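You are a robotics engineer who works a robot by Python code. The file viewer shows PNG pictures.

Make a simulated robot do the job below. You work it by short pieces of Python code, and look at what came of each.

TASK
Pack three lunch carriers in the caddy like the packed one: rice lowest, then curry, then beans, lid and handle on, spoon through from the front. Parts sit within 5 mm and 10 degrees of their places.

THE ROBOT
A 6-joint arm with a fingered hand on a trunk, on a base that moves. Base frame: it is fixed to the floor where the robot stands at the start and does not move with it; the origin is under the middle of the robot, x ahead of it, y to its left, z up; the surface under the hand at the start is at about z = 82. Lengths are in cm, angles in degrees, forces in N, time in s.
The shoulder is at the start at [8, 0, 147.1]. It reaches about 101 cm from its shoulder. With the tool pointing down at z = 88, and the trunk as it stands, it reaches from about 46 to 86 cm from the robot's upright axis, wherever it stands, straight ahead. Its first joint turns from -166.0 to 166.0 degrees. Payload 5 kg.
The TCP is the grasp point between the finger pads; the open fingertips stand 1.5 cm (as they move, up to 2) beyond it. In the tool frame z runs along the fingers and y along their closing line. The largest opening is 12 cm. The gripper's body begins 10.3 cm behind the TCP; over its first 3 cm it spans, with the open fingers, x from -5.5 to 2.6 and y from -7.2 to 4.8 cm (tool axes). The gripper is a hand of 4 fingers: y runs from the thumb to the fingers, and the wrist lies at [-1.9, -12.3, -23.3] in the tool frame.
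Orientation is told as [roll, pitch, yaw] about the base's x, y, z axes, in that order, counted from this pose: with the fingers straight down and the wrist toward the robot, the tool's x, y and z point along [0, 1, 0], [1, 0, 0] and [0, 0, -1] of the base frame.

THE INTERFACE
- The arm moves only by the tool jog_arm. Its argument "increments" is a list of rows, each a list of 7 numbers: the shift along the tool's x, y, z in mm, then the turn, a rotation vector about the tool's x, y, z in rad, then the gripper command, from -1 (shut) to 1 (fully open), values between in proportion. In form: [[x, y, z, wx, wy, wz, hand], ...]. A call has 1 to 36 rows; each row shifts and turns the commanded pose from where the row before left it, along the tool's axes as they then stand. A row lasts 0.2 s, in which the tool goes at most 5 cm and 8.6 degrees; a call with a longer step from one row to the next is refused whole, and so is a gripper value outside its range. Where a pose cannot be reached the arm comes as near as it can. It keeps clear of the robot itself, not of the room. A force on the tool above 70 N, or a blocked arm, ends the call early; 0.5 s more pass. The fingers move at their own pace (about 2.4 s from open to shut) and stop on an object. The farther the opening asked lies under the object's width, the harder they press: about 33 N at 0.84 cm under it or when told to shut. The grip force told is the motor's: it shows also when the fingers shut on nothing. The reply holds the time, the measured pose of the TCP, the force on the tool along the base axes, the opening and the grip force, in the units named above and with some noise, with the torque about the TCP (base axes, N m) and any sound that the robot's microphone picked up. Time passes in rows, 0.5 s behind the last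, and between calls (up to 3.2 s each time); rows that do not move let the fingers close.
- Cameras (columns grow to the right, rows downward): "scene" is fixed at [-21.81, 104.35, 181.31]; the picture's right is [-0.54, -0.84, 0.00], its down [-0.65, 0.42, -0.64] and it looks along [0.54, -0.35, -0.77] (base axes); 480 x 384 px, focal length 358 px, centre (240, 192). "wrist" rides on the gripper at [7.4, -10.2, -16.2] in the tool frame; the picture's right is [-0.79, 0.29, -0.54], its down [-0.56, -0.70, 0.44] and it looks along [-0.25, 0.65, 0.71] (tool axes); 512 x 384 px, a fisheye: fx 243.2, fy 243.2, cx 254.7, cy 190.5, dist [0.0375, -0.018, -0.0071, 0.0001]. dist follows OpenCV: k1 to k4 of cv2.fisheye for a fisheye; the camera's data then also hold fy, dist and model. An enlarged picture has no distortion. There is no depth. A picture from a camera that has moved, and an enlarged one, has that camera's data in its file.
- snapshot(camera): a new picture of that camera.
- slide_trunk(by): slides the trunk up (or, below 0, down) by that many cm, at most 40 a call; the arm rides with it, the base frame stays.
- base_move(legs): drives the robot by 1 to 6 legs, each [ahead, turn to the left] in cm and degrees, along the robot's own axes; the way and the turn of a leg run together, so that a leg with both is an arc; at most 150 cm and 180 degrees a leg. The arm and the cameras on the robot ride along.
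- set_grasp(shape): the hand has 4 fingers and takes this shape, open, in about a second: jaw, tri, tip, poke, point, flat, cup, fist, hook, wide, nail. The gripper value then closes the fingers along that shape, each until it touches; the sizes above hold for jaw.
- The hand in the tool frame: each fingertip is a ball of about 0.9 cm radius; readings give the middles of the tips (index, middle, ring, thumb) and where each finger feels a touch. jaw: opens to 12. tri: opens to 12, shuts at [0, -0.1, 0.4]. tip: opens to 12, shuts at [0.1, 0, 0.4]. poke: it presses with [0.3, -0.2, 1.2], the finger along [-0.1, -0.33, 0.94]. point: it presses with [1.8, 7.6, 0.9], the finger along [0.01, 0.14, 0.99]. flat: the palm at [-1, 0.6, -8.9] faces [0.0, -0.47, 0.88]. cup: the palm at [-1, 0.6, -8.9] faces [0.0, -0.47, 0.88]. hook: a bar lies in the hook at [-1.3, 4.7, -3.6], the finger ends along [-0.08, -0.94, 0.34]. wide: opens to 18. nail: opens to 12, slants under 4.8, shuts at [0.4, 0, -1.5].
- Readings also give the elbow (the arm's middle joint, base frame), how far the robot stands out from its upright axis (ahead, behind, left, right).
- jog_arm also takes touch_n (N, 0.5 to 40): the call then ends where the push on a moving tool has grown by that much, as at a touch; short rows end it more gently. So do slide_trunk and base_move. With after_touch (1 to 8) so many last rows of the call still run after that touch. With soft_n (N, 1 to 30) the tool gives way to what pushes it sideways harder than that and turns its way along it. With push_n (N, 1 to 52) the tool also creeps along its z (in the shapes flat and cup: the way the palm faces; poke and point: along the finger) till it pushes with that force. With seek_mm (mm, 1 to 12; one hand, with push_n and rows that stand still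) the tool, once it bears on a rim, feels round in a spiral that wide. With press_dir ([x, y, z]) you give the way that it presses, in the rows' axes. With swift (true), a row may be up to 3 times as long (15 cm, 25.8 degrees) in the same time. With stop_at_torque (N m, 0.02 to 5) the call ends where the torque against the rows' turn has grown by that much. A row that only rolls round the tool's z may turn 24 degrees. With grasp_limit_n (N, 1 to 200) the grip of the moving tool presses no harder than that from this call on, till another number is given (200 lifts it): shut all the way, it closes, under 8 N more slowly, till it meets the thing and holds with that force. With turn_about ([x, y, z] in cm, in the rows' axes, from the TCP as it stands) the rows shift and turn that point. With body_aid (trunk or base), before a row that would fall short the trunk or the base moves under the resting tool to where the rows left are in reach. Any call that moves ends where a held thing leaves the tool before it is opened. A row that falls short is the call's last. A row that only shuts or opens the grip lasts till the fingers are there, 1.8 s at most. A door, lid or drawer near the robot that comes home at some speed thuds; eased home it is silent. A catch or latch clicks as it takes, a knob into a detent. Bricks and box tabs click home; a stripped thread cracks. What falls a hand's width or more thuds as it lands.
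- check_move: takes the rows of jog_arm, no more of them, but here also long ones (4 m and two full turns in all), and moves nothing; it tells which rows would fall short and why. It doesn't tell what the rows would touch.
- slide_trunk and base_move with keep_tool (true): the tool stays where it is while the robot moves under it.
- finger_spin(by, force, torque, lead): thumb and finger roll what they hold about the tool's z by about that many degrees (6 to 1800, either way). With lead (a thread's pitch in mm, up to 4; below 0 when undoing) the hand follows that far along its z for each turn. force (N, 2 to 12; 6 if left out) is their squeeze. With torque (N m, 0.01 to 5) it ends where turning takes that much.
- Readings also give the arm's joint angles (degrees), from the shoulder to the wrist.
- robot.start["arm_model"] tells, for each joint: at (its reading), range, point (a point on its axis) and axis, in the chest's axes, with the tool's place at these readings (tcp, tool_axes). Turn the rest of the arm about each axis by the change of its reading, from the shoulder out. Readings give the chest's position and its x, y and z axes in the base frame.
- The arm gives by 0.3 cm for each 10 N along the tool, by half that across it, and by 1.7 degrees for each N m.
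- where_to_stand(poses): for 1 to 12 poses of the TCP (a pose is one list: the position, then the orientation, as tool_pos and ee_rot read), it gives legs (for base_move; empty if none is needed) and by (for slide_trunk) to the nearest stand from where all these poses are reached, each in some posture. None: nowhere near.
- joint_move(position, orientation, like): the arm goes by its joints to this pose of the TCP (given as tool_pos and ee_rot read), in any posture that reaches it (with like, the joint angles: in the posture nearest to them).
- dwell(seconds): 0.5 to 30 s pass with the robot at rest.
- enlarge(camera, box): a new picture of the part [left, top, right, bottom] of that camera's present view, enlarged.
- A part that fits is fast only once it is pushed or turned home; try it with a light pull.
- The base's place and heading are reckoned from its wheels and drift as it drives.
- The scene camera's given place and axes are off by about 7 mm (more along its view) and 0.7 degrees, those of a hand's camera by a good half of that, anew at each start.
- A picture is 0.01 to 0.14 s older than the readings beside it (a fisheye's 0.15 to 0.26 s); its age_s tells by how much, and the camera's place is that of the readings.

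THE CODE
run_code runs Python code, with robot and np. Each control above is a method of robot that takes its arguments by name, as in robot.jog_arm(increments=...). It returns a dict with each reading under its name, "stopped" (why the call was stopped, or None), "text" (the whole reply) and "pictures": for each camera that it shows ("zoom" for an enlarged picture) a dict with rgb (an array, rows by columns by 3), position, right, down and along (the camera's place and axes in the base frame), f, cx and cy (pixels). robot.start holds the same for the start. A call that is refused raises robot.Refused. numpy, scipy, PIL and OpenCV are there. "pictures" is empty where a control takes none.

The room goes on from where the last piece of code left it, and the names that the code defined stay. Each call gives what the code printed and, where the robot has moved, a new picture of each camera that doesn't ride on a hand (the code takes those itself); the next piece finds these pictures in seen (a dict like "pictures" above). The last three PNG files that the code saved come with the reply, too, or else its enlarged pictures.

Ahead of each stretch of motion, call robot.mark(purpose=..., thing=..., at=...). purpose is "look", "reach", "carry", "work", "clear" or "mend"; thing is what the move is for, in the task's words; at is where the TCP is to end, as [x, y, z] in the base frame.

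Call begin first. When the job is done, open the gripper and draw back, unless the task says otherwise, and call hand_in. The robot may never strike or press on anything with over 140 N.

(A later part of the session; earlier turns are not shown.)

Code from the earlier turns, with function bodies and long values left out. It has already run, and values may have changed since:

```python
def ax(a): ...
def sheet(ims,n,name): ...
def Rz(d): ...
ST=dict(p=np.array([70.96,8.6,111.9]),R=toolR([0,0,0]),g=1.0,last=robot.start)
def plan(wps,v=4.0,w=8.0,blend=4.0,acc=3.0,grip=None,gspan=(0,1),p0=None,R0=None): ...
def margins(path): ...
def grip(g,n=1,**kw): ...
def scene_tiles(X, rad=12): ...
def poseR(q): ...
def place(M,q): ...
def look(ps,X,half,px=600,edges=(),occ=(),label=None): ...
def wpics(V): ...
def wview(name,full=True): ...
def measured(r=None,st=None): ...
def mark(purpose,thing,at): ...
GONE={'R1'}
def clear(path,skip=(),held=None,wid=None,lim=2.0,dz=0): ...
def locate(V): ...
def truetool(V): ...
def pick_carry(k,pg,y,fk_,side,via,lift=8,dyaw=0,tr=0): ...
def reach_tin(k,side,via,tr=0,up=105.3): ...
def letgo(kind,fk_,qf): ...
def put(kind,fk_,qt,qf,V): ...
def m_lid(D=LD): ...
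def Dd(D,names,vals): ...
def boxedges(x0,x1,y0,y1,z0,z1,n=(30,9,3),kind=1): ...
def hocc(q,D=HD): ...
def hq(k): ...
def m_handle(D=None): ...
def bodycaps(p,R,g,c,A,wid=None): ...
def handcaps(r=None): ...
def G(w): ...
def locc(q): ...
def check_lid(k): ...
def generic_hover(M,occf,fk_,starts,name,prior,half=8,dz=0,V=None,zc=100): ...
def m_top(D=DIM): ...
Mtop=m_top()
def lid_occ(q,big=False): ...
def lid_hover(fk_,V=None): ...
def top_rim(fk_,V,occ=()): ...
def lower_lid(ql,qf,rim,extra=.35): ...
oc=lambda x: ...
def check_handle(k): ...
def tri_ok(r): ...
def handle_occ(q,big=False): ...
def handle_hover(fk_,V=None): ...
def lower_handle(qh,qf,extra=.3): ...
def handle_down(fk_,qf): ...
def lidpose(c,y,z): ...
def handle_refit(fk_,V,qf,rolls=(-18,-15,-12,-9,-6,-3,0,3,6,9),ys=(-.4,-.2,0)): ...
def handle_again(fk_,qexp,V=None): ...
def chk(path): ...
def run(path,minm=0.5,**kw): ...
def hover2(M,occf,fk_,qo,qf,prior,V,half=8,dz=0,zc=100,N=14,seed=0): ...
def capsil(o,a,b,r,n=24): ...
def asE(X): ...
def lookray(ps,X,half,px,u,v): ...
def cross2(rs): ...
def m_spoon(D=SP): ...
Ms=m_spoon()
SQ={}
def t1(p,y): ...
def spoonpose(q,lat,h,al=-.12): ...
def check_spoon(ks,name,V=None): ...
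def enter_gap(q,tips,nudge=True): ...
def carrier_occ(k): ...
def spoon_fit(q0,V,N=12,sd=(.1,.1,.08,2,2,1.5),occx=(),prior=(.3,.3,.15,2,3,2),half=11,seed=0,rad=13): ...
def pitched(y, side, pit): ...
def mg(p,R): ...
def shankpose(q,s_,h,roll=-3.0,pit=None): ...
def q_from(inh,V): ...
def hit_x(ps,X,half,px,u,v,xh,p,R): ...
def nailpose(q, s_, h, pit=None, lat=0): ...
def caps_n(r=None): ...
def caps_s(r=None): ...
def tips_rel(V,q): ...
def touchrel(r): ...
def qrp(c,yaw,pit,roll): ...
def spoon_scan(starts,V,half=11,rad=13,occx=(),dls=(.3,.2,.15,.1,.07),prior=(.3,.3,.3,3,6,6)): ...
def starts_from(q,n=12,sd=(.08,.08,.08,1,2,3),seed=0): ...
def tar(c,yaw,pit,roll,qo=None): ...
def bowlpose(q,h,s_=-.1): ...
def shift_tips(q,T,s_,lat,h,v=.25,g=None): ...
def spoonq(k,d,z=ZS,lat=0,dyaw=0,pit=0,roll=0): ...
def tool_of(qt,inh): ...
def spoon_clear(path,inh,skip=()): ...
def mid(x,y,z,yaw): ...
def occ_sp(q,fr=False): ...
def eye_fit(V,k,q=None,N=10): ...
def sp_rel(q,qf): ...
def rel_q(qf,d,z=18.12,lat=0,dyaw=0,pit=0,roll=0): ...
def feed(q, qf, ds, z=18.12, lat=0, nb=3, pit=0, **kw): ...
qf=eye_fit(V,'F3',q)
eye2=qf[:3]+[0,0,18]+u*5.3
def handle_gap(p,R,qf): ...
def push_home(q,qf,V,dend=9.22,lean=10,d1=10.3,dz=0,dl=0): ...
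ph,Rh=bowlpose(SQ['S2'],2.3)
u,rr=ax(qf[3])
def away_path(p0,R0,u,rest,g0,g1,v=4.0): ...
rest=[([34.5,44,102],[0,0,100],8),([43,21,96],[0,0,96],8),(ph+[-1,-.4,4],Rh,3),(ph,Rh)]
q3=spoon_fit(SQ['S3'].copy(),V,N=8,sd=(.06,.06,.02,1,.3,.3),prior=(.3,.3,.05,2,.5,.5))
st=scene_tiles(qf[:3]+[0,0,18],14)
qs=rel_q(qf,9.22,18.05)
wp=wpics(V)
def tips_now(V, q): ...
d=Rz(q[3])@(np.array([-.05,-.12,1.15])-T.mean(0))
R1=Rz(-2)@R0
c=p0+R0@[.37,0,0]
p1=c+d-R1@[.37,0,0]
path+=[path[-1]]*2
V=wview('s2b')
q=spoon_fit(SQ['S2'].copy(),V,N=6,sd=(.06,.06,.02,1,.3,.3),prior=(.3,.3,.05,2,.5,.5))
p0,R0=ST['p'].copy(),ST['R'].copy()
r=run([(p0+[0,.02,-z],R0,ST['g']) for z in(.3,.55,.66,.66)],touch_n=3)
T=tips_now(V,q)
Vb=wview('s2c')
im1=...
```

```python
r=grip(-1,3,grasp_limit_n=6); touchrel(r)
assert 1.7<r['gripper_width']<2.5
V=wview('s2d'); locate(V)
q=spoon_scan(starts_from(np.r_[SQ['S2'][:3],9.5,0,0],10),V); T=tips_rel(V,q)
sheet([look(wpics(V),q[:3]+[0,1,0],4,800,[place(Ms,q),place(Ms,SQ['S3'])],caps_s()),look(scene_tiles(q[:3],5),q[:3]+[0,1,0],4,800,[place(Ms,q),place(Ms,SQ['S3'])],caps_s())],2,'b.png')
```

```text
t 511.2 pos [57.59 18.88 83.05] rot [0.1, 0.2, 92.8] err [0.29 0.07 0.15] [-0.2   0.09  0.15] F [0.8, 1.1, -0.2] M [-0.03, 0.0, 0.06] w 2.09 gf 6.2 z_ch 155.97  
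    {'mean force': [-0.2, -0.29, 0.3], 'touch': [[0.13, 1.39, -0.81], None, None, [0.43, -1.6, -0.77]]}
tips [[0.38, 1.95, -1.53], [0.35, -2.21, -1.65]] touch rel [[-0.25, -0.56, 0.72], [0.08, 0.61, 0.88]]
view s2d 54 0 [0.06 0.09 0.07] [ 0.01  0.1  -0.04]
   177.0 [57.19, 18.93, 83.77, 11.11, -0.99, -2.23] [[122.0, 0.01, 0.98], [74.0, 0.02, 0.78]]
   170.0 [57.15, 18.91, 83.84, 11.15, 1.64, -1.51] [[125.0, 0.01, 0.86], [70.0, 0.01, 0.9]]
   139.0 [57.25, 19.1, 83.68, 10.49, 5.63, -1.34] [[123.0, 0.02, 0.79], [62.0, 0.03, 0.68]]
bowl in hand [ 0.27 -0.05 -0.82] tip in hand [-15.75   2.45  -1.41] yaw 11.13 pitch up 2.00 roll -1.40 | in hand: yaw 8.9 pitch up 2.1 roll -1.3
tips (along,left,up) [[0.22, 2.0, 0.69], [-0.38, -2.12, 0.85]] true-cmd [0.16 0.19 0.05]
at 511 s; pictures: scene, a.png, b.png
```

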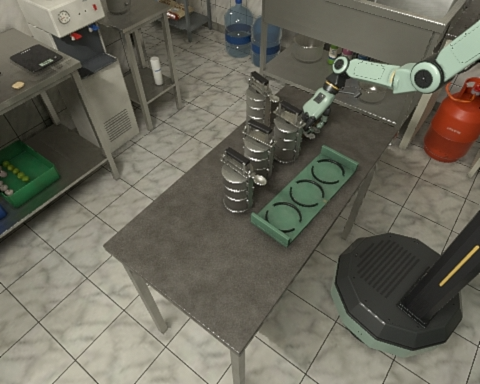

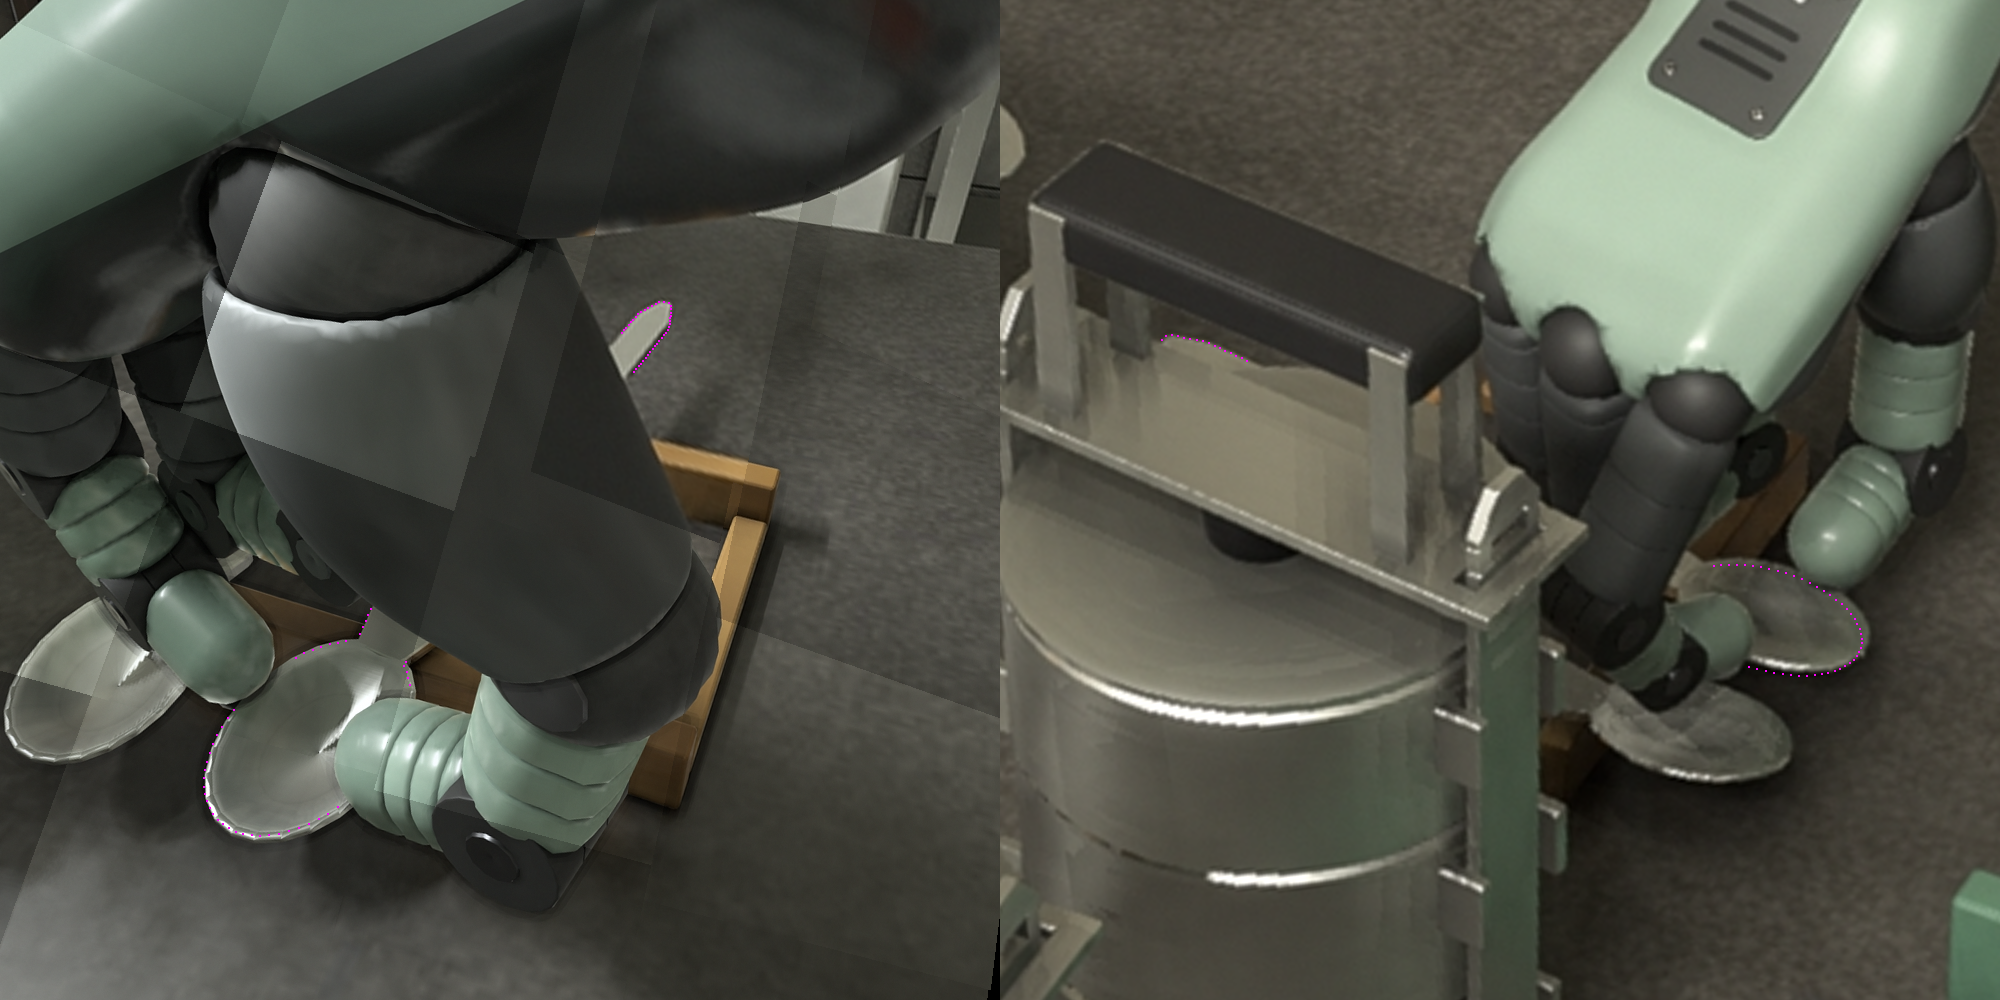

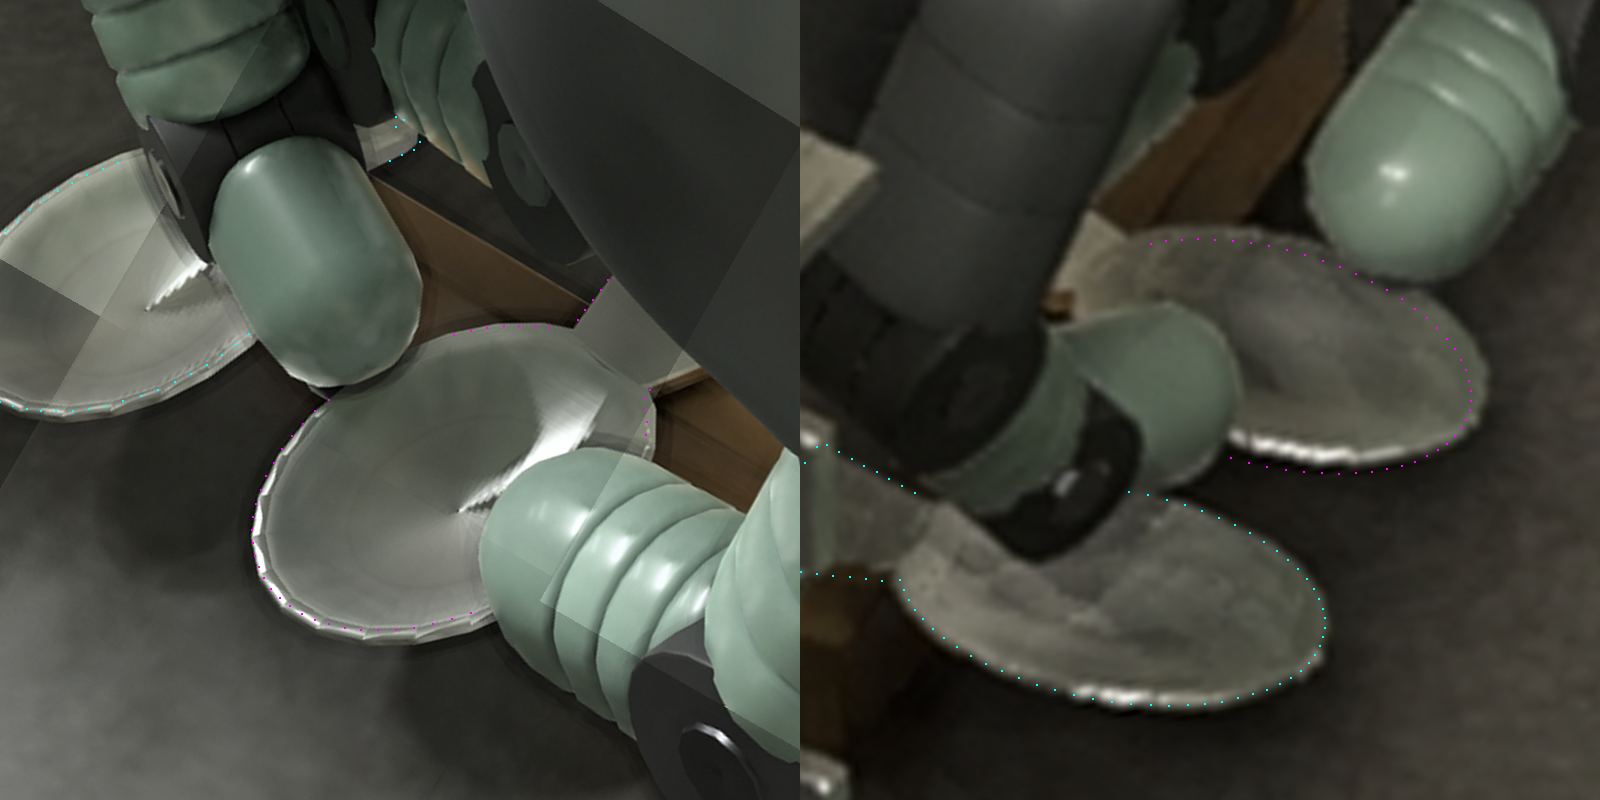

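```python
p,R=truetool(V); q=qrp(p+R@np.array([.3,-.1,-.92]),11.0,2.2,-.8); inh=(R.T@(q[:3]-p),R.T@poseR(q)); GONE.add('S2')
pt,Rt=tool_of(spoonq('F2',23.4),inh); pt=pt-[.0,.1,.1]; p0=ST['p'].copy()
wps=[(p0+[0,0,5],ST['R'],4),mid(38,19,98,10)+(8,),mid(28.5,29,100.2,14)+(6,),mid(28.8,39,100.2,18)+(3,),(pt,Rt)]
path=plan(wps,v=3.0,acc=5); m,el=margins(path); print(np.round(m)); b=clear(path[3:],lim=3,skip=('S3',)); b2=spoon_clear(path,inh)
assert m.min()>3 and b2.get('F1',(4,))[0]>1.8
mark('carry','spoon',tool_of(spoonq('F2',9.23),inh)[0])
r=run(path+[path[-1]]*2); touchrel(r)
V=wview('s2hov'); locate(V)
q=spoon_scan(starts_from(q_from(inh,V),10),V); qf=eye_fit(V,'F2',q); sp_rel(q,qf)
```

```text
[33. 35. 35. 32. 28. 25. 23. 21. 19. 17. 17. 17. 19. 21. 23. 25. 26. 27. 28. 29. 30. 30. 30.]
rows 20 clearance under 3.0: {}
spoon clearance {'S3': (2.4, 0), 'F1': (2.5, 14), 'F2': (0.6, 22)}
t 516.4 pos [30.28 43.28 99.27] rot [2.2, -0.3, 100.3] err [0.18 0.15 0.13] [ 0.02 -0.14 -0.18] F [0.8, -0.2, -0.3] M [0.01, 0.04, -0.02] w 2.08 gf 6.1 z_ch 155.97  
    {'mean force': [-0.12, 0.09, -0.97], 'touch': [[0.13, 1.3, -0.8], None, None, [0.34, -1.59, -0.67]]}
tips [[0.38, 1.95, -1.53], [0.35, -2.21, -1.65]] touch rel [[-0.25, -0.65, 0.73], [-0.01, 0.62, 0.98]]
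view s2hov 50 12 [ 0.05 -0.03  0.06] [ 0.06  0.13 -0.02]
   265.0 [29.93, 43.19, 100.1, 18.73, -0.46, 1.15] [[114.0, 0.01, 0.8], [186.0, 0.0, 0.94]]
   265.0 [29.93, 43.2, 100.1, 18.73, -0.42, 1.17] [[112.0, 0.01, 0.82], [186.0, 0.0, 0.93]]
   263.0 [29.93, 43.21, 100.12, 18.71, -1.33, 0.95] [[114.0, 0.01, 0.82], [185.0, 0.01, 0.91]]
bowl in hand [ 0.32 -0.18 -0.93] tip in hand [-15.71   2.3   -1.18] yaw 18.73 pitch up -1.24 roll -0.07 | in hand: yaw 8.8 pitch up 0.9 roll -0.5
   178.0 [52.06, 50.5, 82.05] [[101.0, 0.02, 0.77], [112.0, 0.01, 0.89]]
   177.0 [52.06, 50.5, 82.06] [[103.0, 0.02, 0.74], [111.0, 0.01, 0.91]]
   176.0 [52.07, 50.5, 82.05] [[101.0, 0.02, 0.74], [111.0, 0.01, 0.91]]
eye shift (along,left,up) [ 0.01 -0.09  0.03]
bowl [-23.31   0.17  18.05] tip [-7.09  0.18 17.7 ] | line at front eye [-5.4   0.19 17.66] at far eye [ 5.4   0.2  17.43]
at 516 s; pictures: scene, a.png, b.png
```

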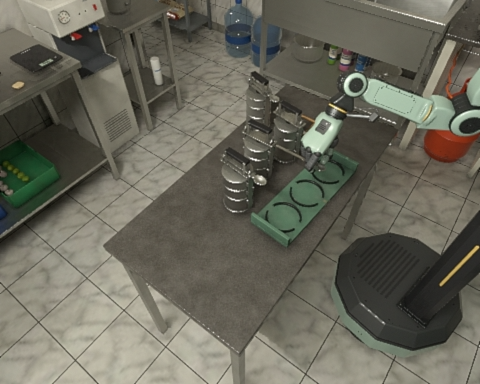

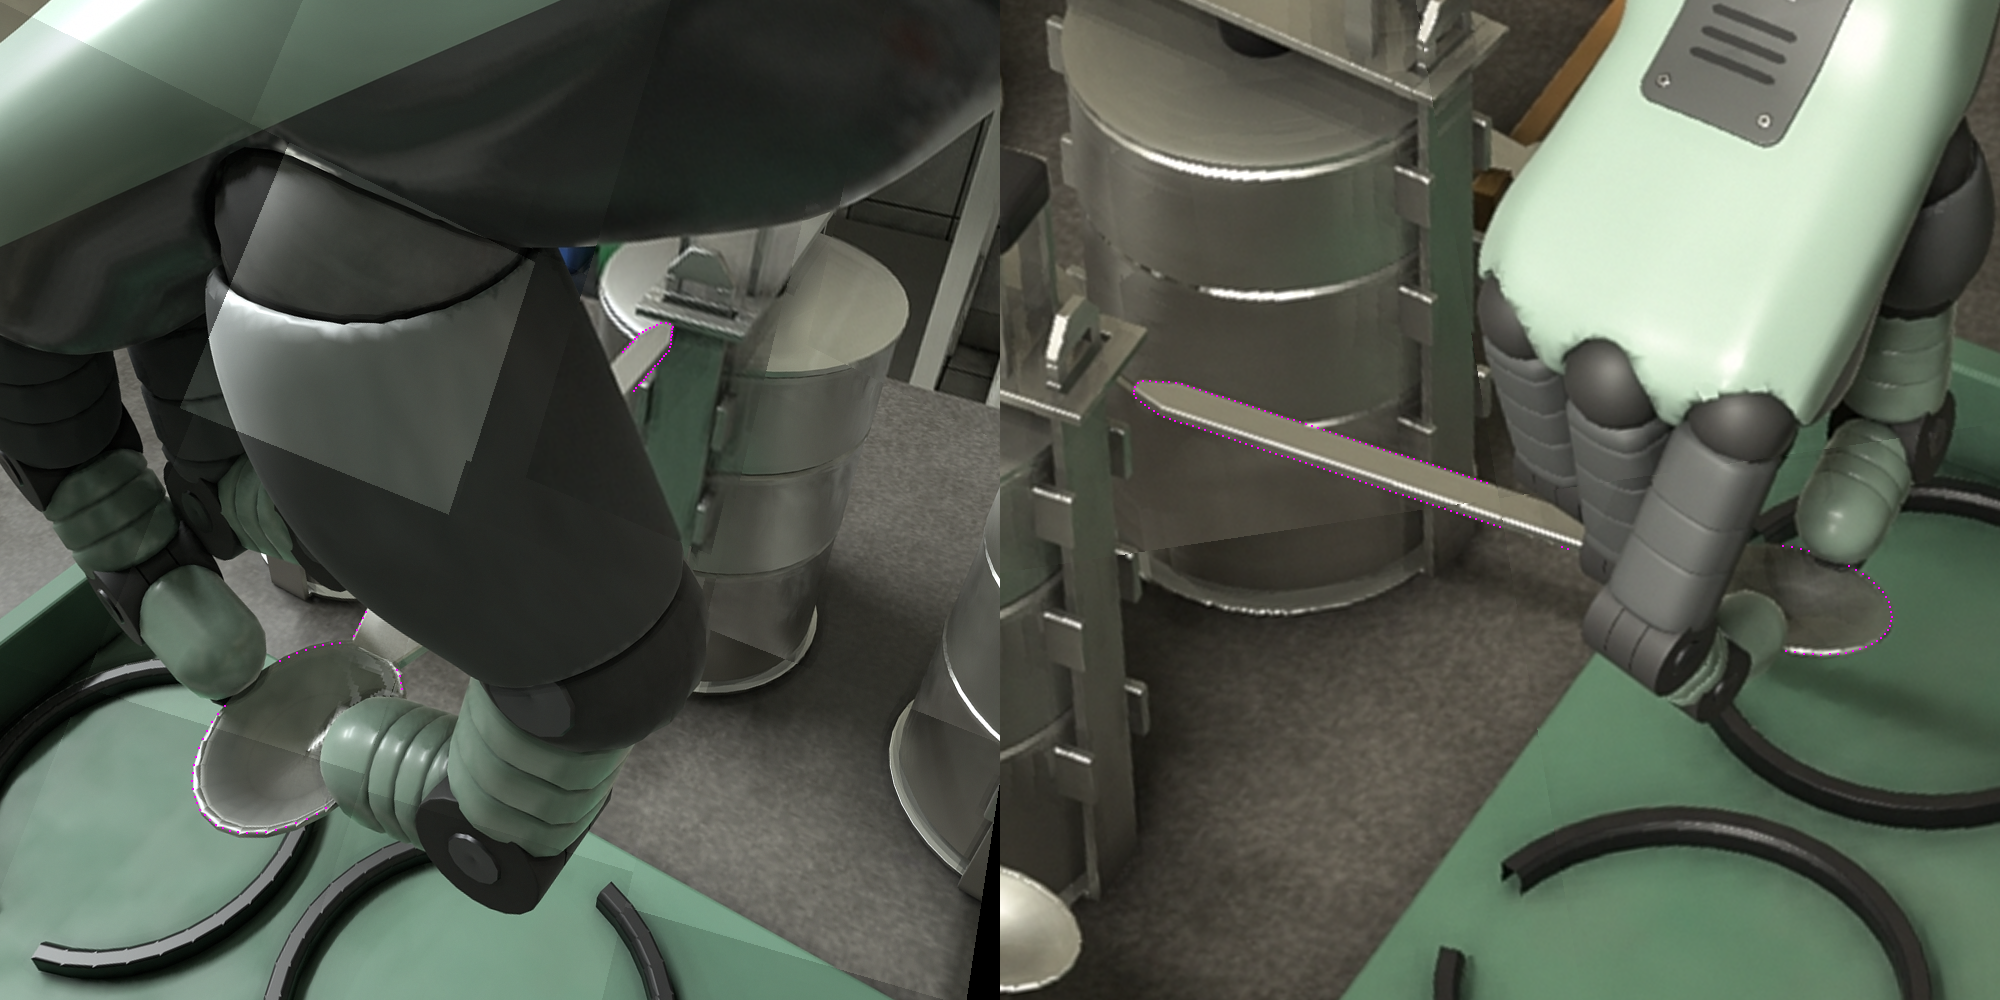

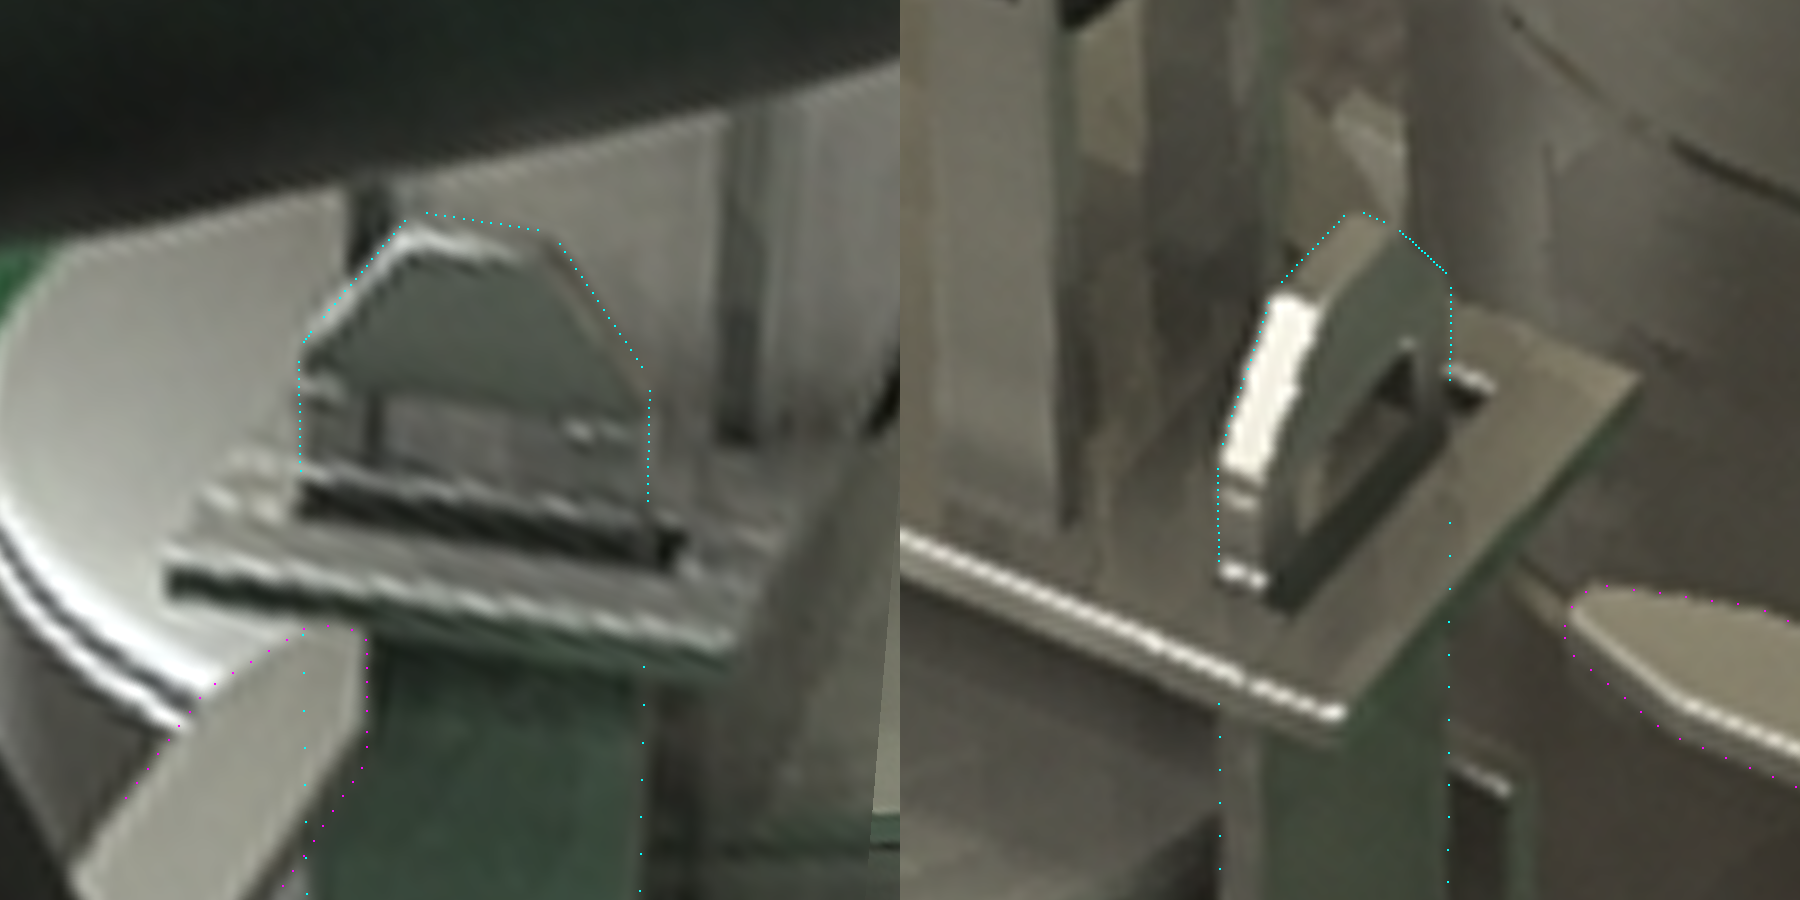

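```python
p,R=truetool(V); inh=(R.T@(q[:3]-p),R.T@poseR(q))
path=feed(q,qf,[23.15,22.85,22.45,22.2],z=18.13,nb=2); path+=[path[-1]]*2
mark('work','spoon',path[-1][0]+ax(qf[3])[0]*13)
r=run(path,touch_n=2); touchrel(r)
V=wview('s2hov2'); locate(V)
q=spoon_scan(starts_from(q_from(inh,V),8,sd=(.05,.05,.05,.4,.5,2)),V); qf=eye_fit(V,'F2',q); sp_rel(q,qf)
```

```text
t 517.8 pos [31.36 43.48 99.36] rot [1.0, -0.3, 100.5] err [0.13 0.15 0.13] [-0.24 -0.17  0.06] F [0.2, -0.3, -1.6] M [0.0, 0.04, 0.0] w 2.08 gf 6.0 z_ch 155.97  
    {'mean force': [0.26, 0.43, -0.52], 'touch': [[0.15, 1.24, -0.81], None, None, [0.3, -1.49, -0.72]]}
tips [[0.38, 1.95, -1.53], [0.35, -2.21, -1.65]] touch rel [[-0.23, -0.71, 0.72], [-0.05, 0.72, 0.93]]
view s2hov2 40 12 [-0.01 -0.03  0.12] [0.02 0.19 0.08]
   245.0 [31.05, 43.38, 100.24, 18.81, -0.27, -0.03] [[114.0, 0.01, 0.82], [166.0, 0.01, 0.92]]
   245.0 [31.06, 43.4, 100.24, 19.06, -0.24, -0.36] [[112.0, 0.01, 0.85], [167.0, 0.01, 0.9]]
   243.0 [31.05, 43.38, 100.24, 18.81, -0.3, -0.04] [[114.0, 0.01, 0.8], [166.0, 0.01, 0.92]]
bowl in hand [ 0.32 -0.18 -0.92] tip in hand [-15.7    2.32  -1.18] yaw 18.81 pitch up -0.06 roll -0.27 | in hand: yaw 8.9 pitch up 0.9 roll -0.7
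   163.0 [52.06, 50.5, 82.05] [[89.0, 0.02, 0.71], [109.0, 0.01, 0.92]]
   163.0 [52.06, 50.5, 82.05] [[89.0, 0.02, 0.71], [109.0, 0.01, 0.92]]
   161.0 [52.07, 50.5, 82.05] [[92.0, 0.02, 0.66], [110.0, 0.01, 0.91]]
eye shift (along,left,up) [ 0.01 -0.08  0.02]
bowl [-22.19  -0.02  18.19] tip [-5.97  0.02 18.17] | line at front eye [-5.4   0.02 18.17] at far eye [ 5.4   0.04 18.16]
at 518 s; pictures: scene, a.png, b.png
```

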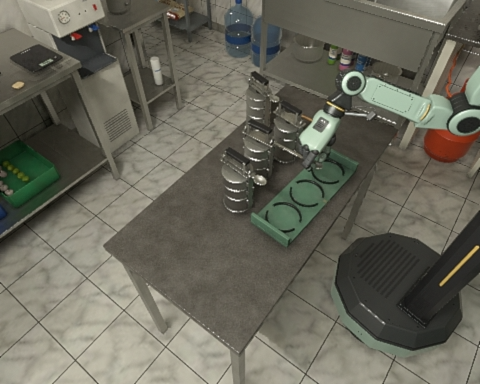

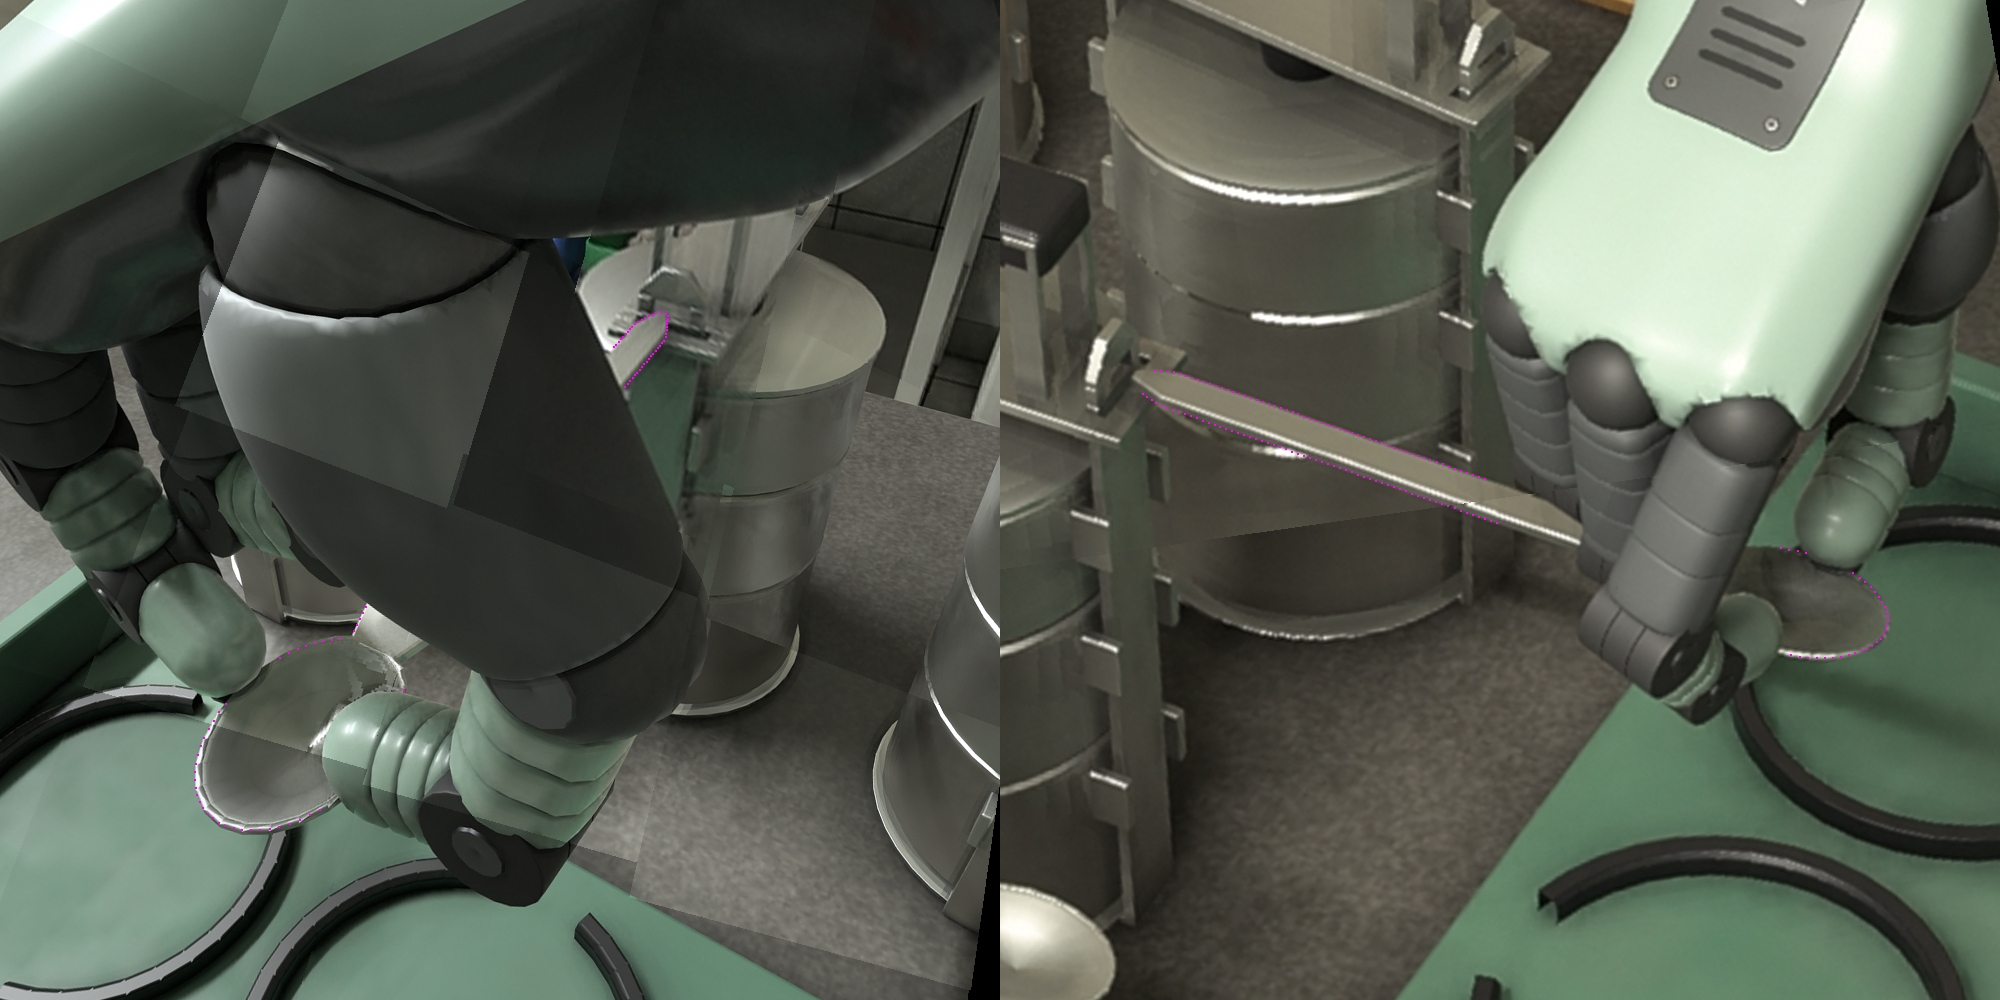

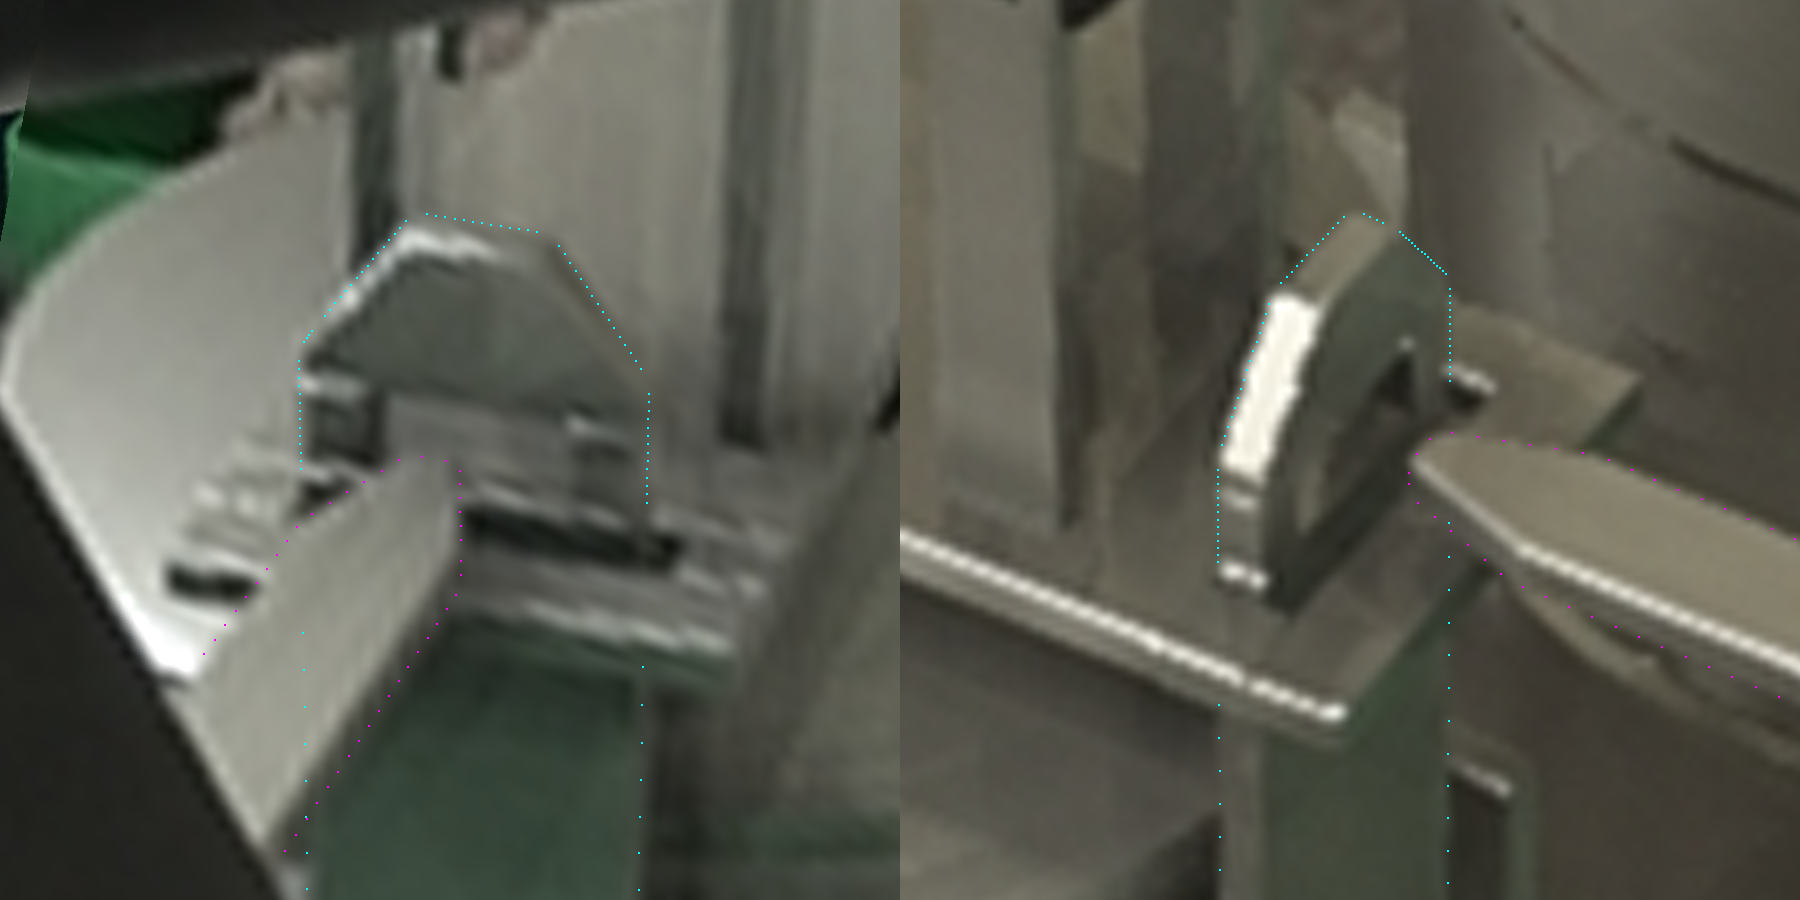

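```python
p,R=truetool(V); inh=(R.T@(q[:3]-p),R.T@poseR(q))
def slide_in(q,qf,dz=0,dl=0,dend=11.55):
    u,rr=ax(qf[3]); d0=-((q[:3]-qf[:3])@u); ds=[d0]; p0=ST['p'].copy()
    while ds[-1]>dend+1e-6:
        d=ds[-1]; step=.2 if d>21.3 else .35 if d>20.8 else .5 if d>dend+.6 else .3; ds.append(max(d-step,dend))
    path=[(p0+u*(d0-d)+np.array([0,0,dz])-rr*dl,ST['R'],ST['g']) for d in ds[1:]]; return path+[path[-1]]*2
r=run(slide_in(q,qf,dz=-.03),touch_n=2); touchrel(r)
def far_check(name):
    global V,q,st,wp,u,rr,eye2
    V=wview(name); locate(V); q=q_from(inh,V); sp_rel(q,qf); u,rr=ax(qf[3])
    eye2=qf[:3]+[0,0,18]+u*5.3; st=scene_tiles(eye2,6); wp=wpics(V); ims=[]
    for ps in (wp,st): ims+=[look(ps,eye2-u*1,2.5,900,[place(Ms,q),place(Mtop,qf)]),look(ps,eye2-u*1,2.5,900)]
    sheet(ims,2,'a.png')
far_check('s2in')
```

```text
t 523.6 pos [41.37 46.85 99.31] rot [1.0, -0.3, 100.5] err [0.06 0.11 0.11] [-0.24 -0.17  0.06] F [0.3, -0.2, 0.5] M [-0.02, -0.01, -0.03] w 2.0 gf 6.0 z_ch 155.97  
    {'mean force': [-0.33, 0.44, -0.36], 'touch': [[0.13, 1.3, -0.76], None, None, [0.31, -1.57, -0.72]]}
tips [[0.43, 1.88, -1.38], [0.35, -2.21, -1.65]] touch rel [[-0.3, -0.58, 0.62], [-0.04, 0.64, 0.93]]
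view s2in 109 6 [-0.03 -0.05  0.08] [0.03 0.03 0.09]
bowl [-11.59   0.03  18.17] tip [ 4.63  0.06 18.16] | line at front eye [-5.4   0.04 18.17] at far eye [ 5.4   0.06 18.16]
at 524 s; pictures: scene, a.png
```

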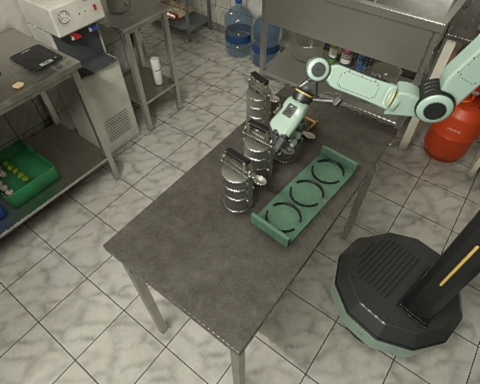

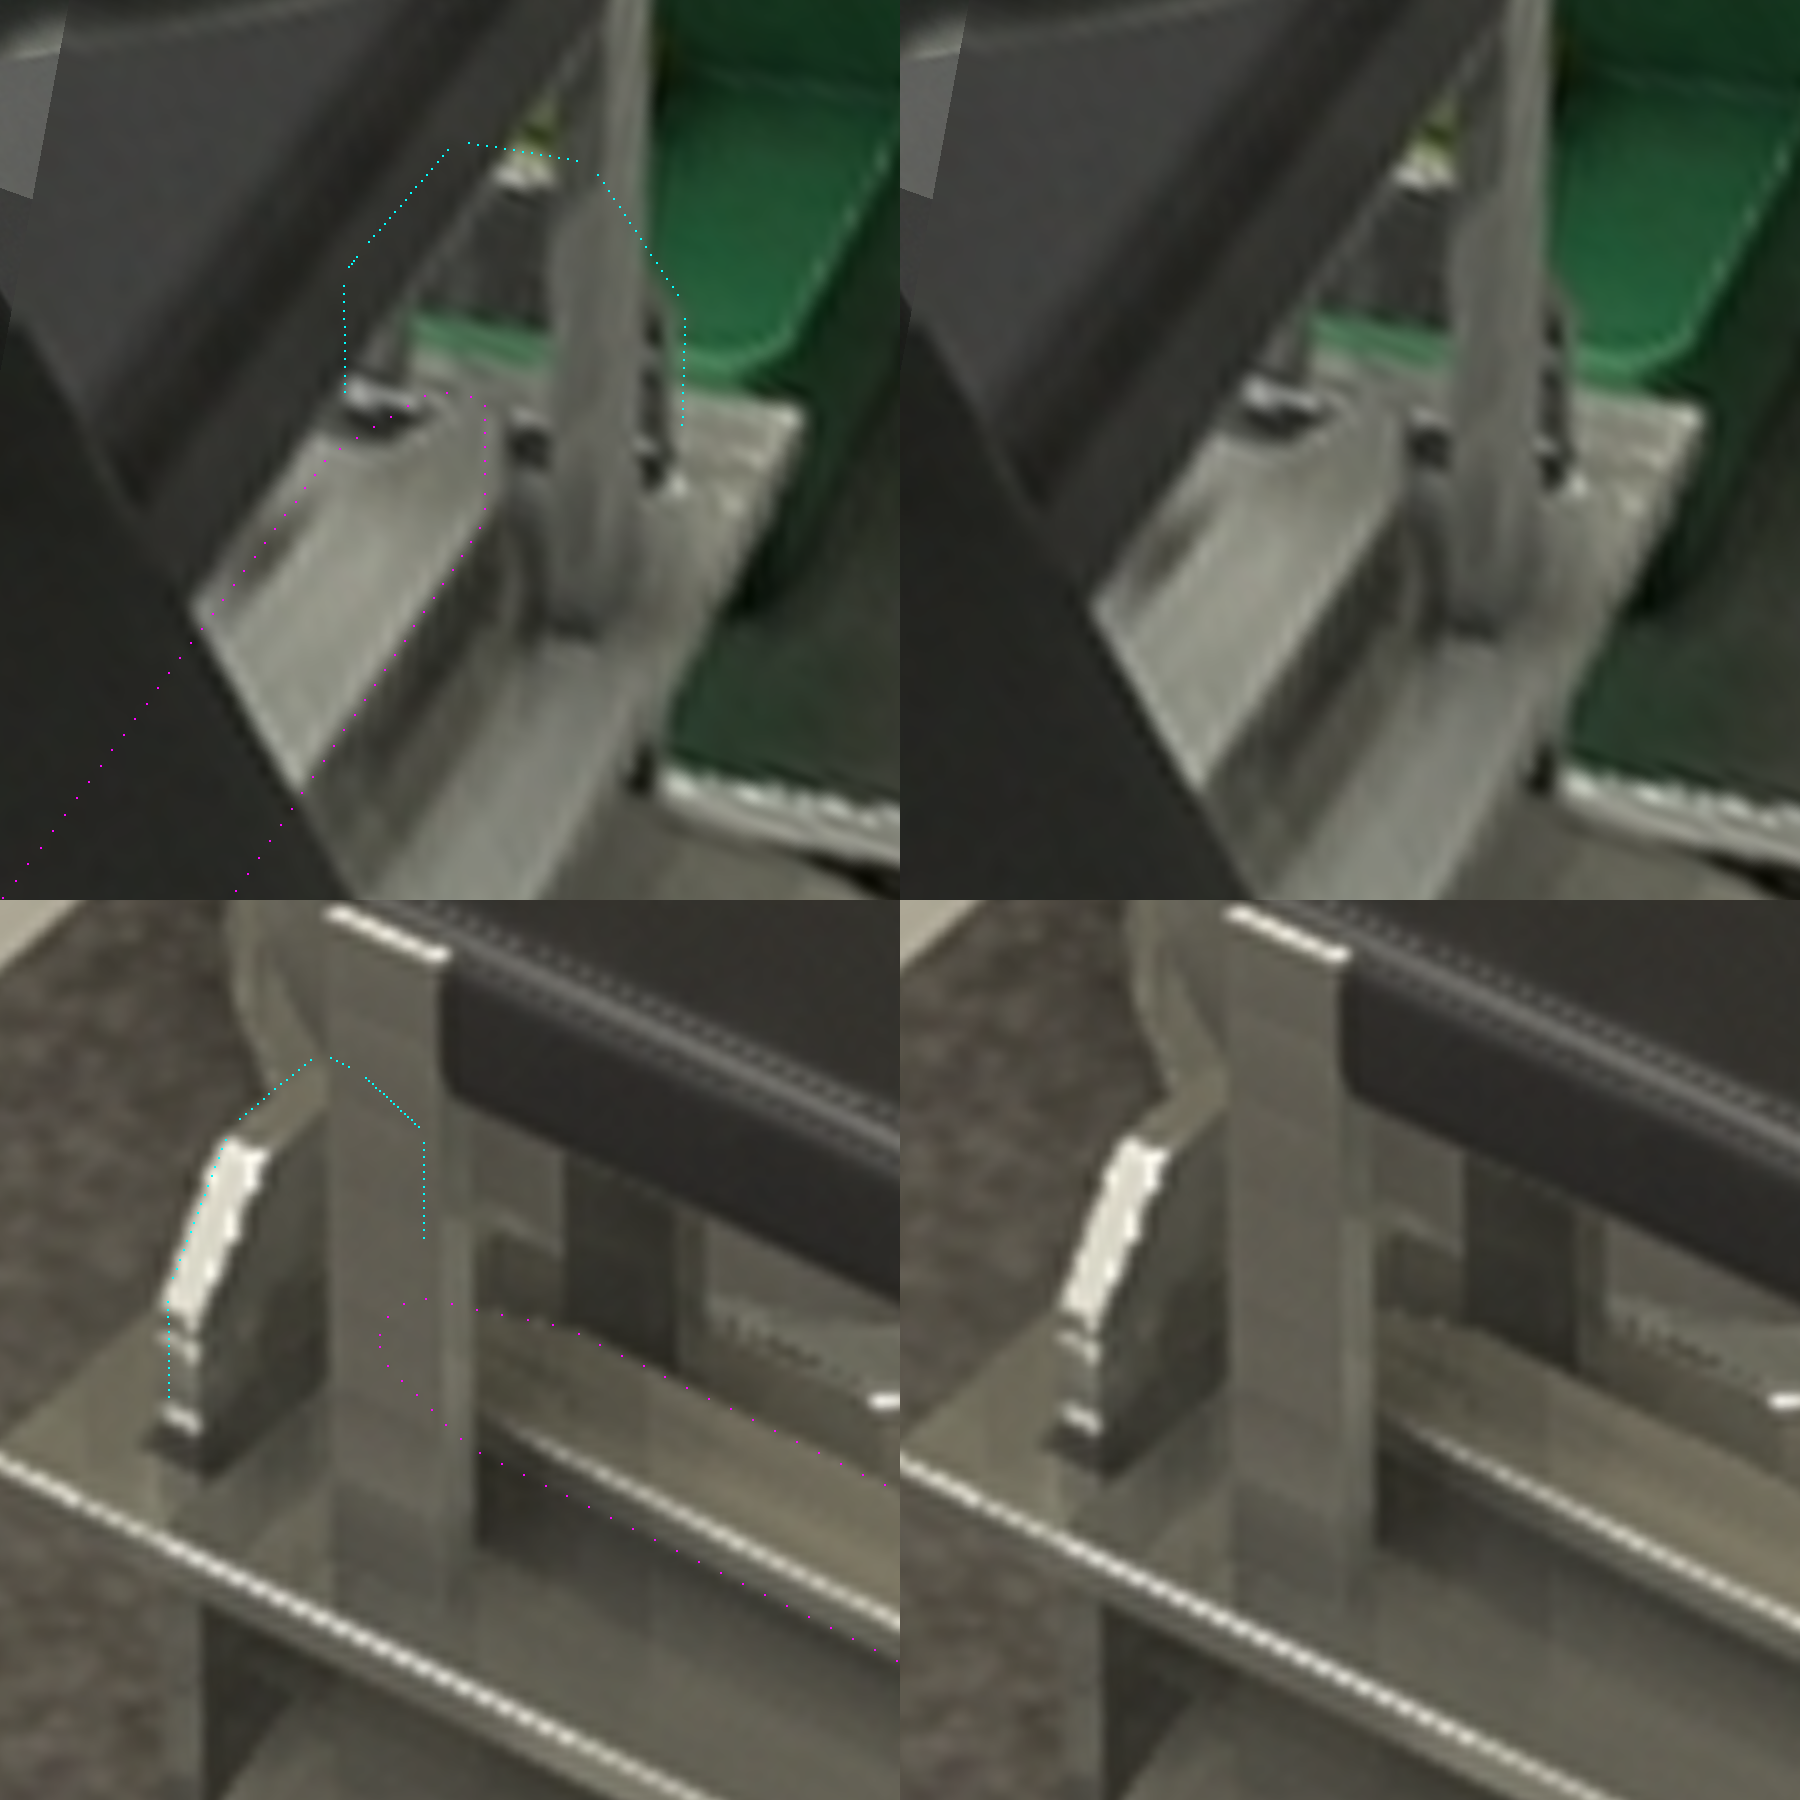

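```python
path=push_home(q,qf,V,lean=8,dz=.05); print(np.round(margins(path)[0]))
r=run(path,touch_n=2.5); touchrel(r)
def home_check(name):
    global V,q,st,wp
    V=wview(name); locate(V); st=scene_tiles(qf[:3]+[0,0,18],14); wp=wpics(V); q=rel_q(qf,9.22,18.1)
    sheet([look(st,eye2+u*.5,2.5,900,[place(Ms,q),place(Mtop,qf)]),look(wp,q[:3]+u*2,4,900,[place(Ms,q),place(Mtop,qf)]),look(st,qf[:3]+[0,0,19]-u*3,10,900),look(wp,qf[:3]+[0,0,19]-u*6,8,900)],2,'a.png')
home_check('s2home')
```

```text
[31. 31. 31. 31. 31. 31. 31. 32. 33. 34. 35. 36. 37. 37. 37.]
t 526.8 pos [43.75 47.72 99.4 ] rot [-6.7, -1.9, 100.6] err [0.07 0.18 0.1 ] [0.11 0.11 0.  ] F [0.2, -1.0, -0.5] M [-0.02, 0.07, 0.0] w 2.02 gf 6.7 z_ch 155.97  
    {'mean force': [-0.33, -0.06, -0.33], 'touch': [[0.14, 1.31, -0.67], None, None, [0.2, -1.55, -0.73]]}
tips [[0.43, 1.88, -1.38], [0.35, -2.21, -1.65]] touch rel [[-0.29, -0.57, 0.71], [-0.15, 0.66, 0.92]]
view s2home 154 6 [-0.05  0.1   0.05] [ 0.01  0.03 -0.03]
at 527 s; pictures: scene, a.png
```

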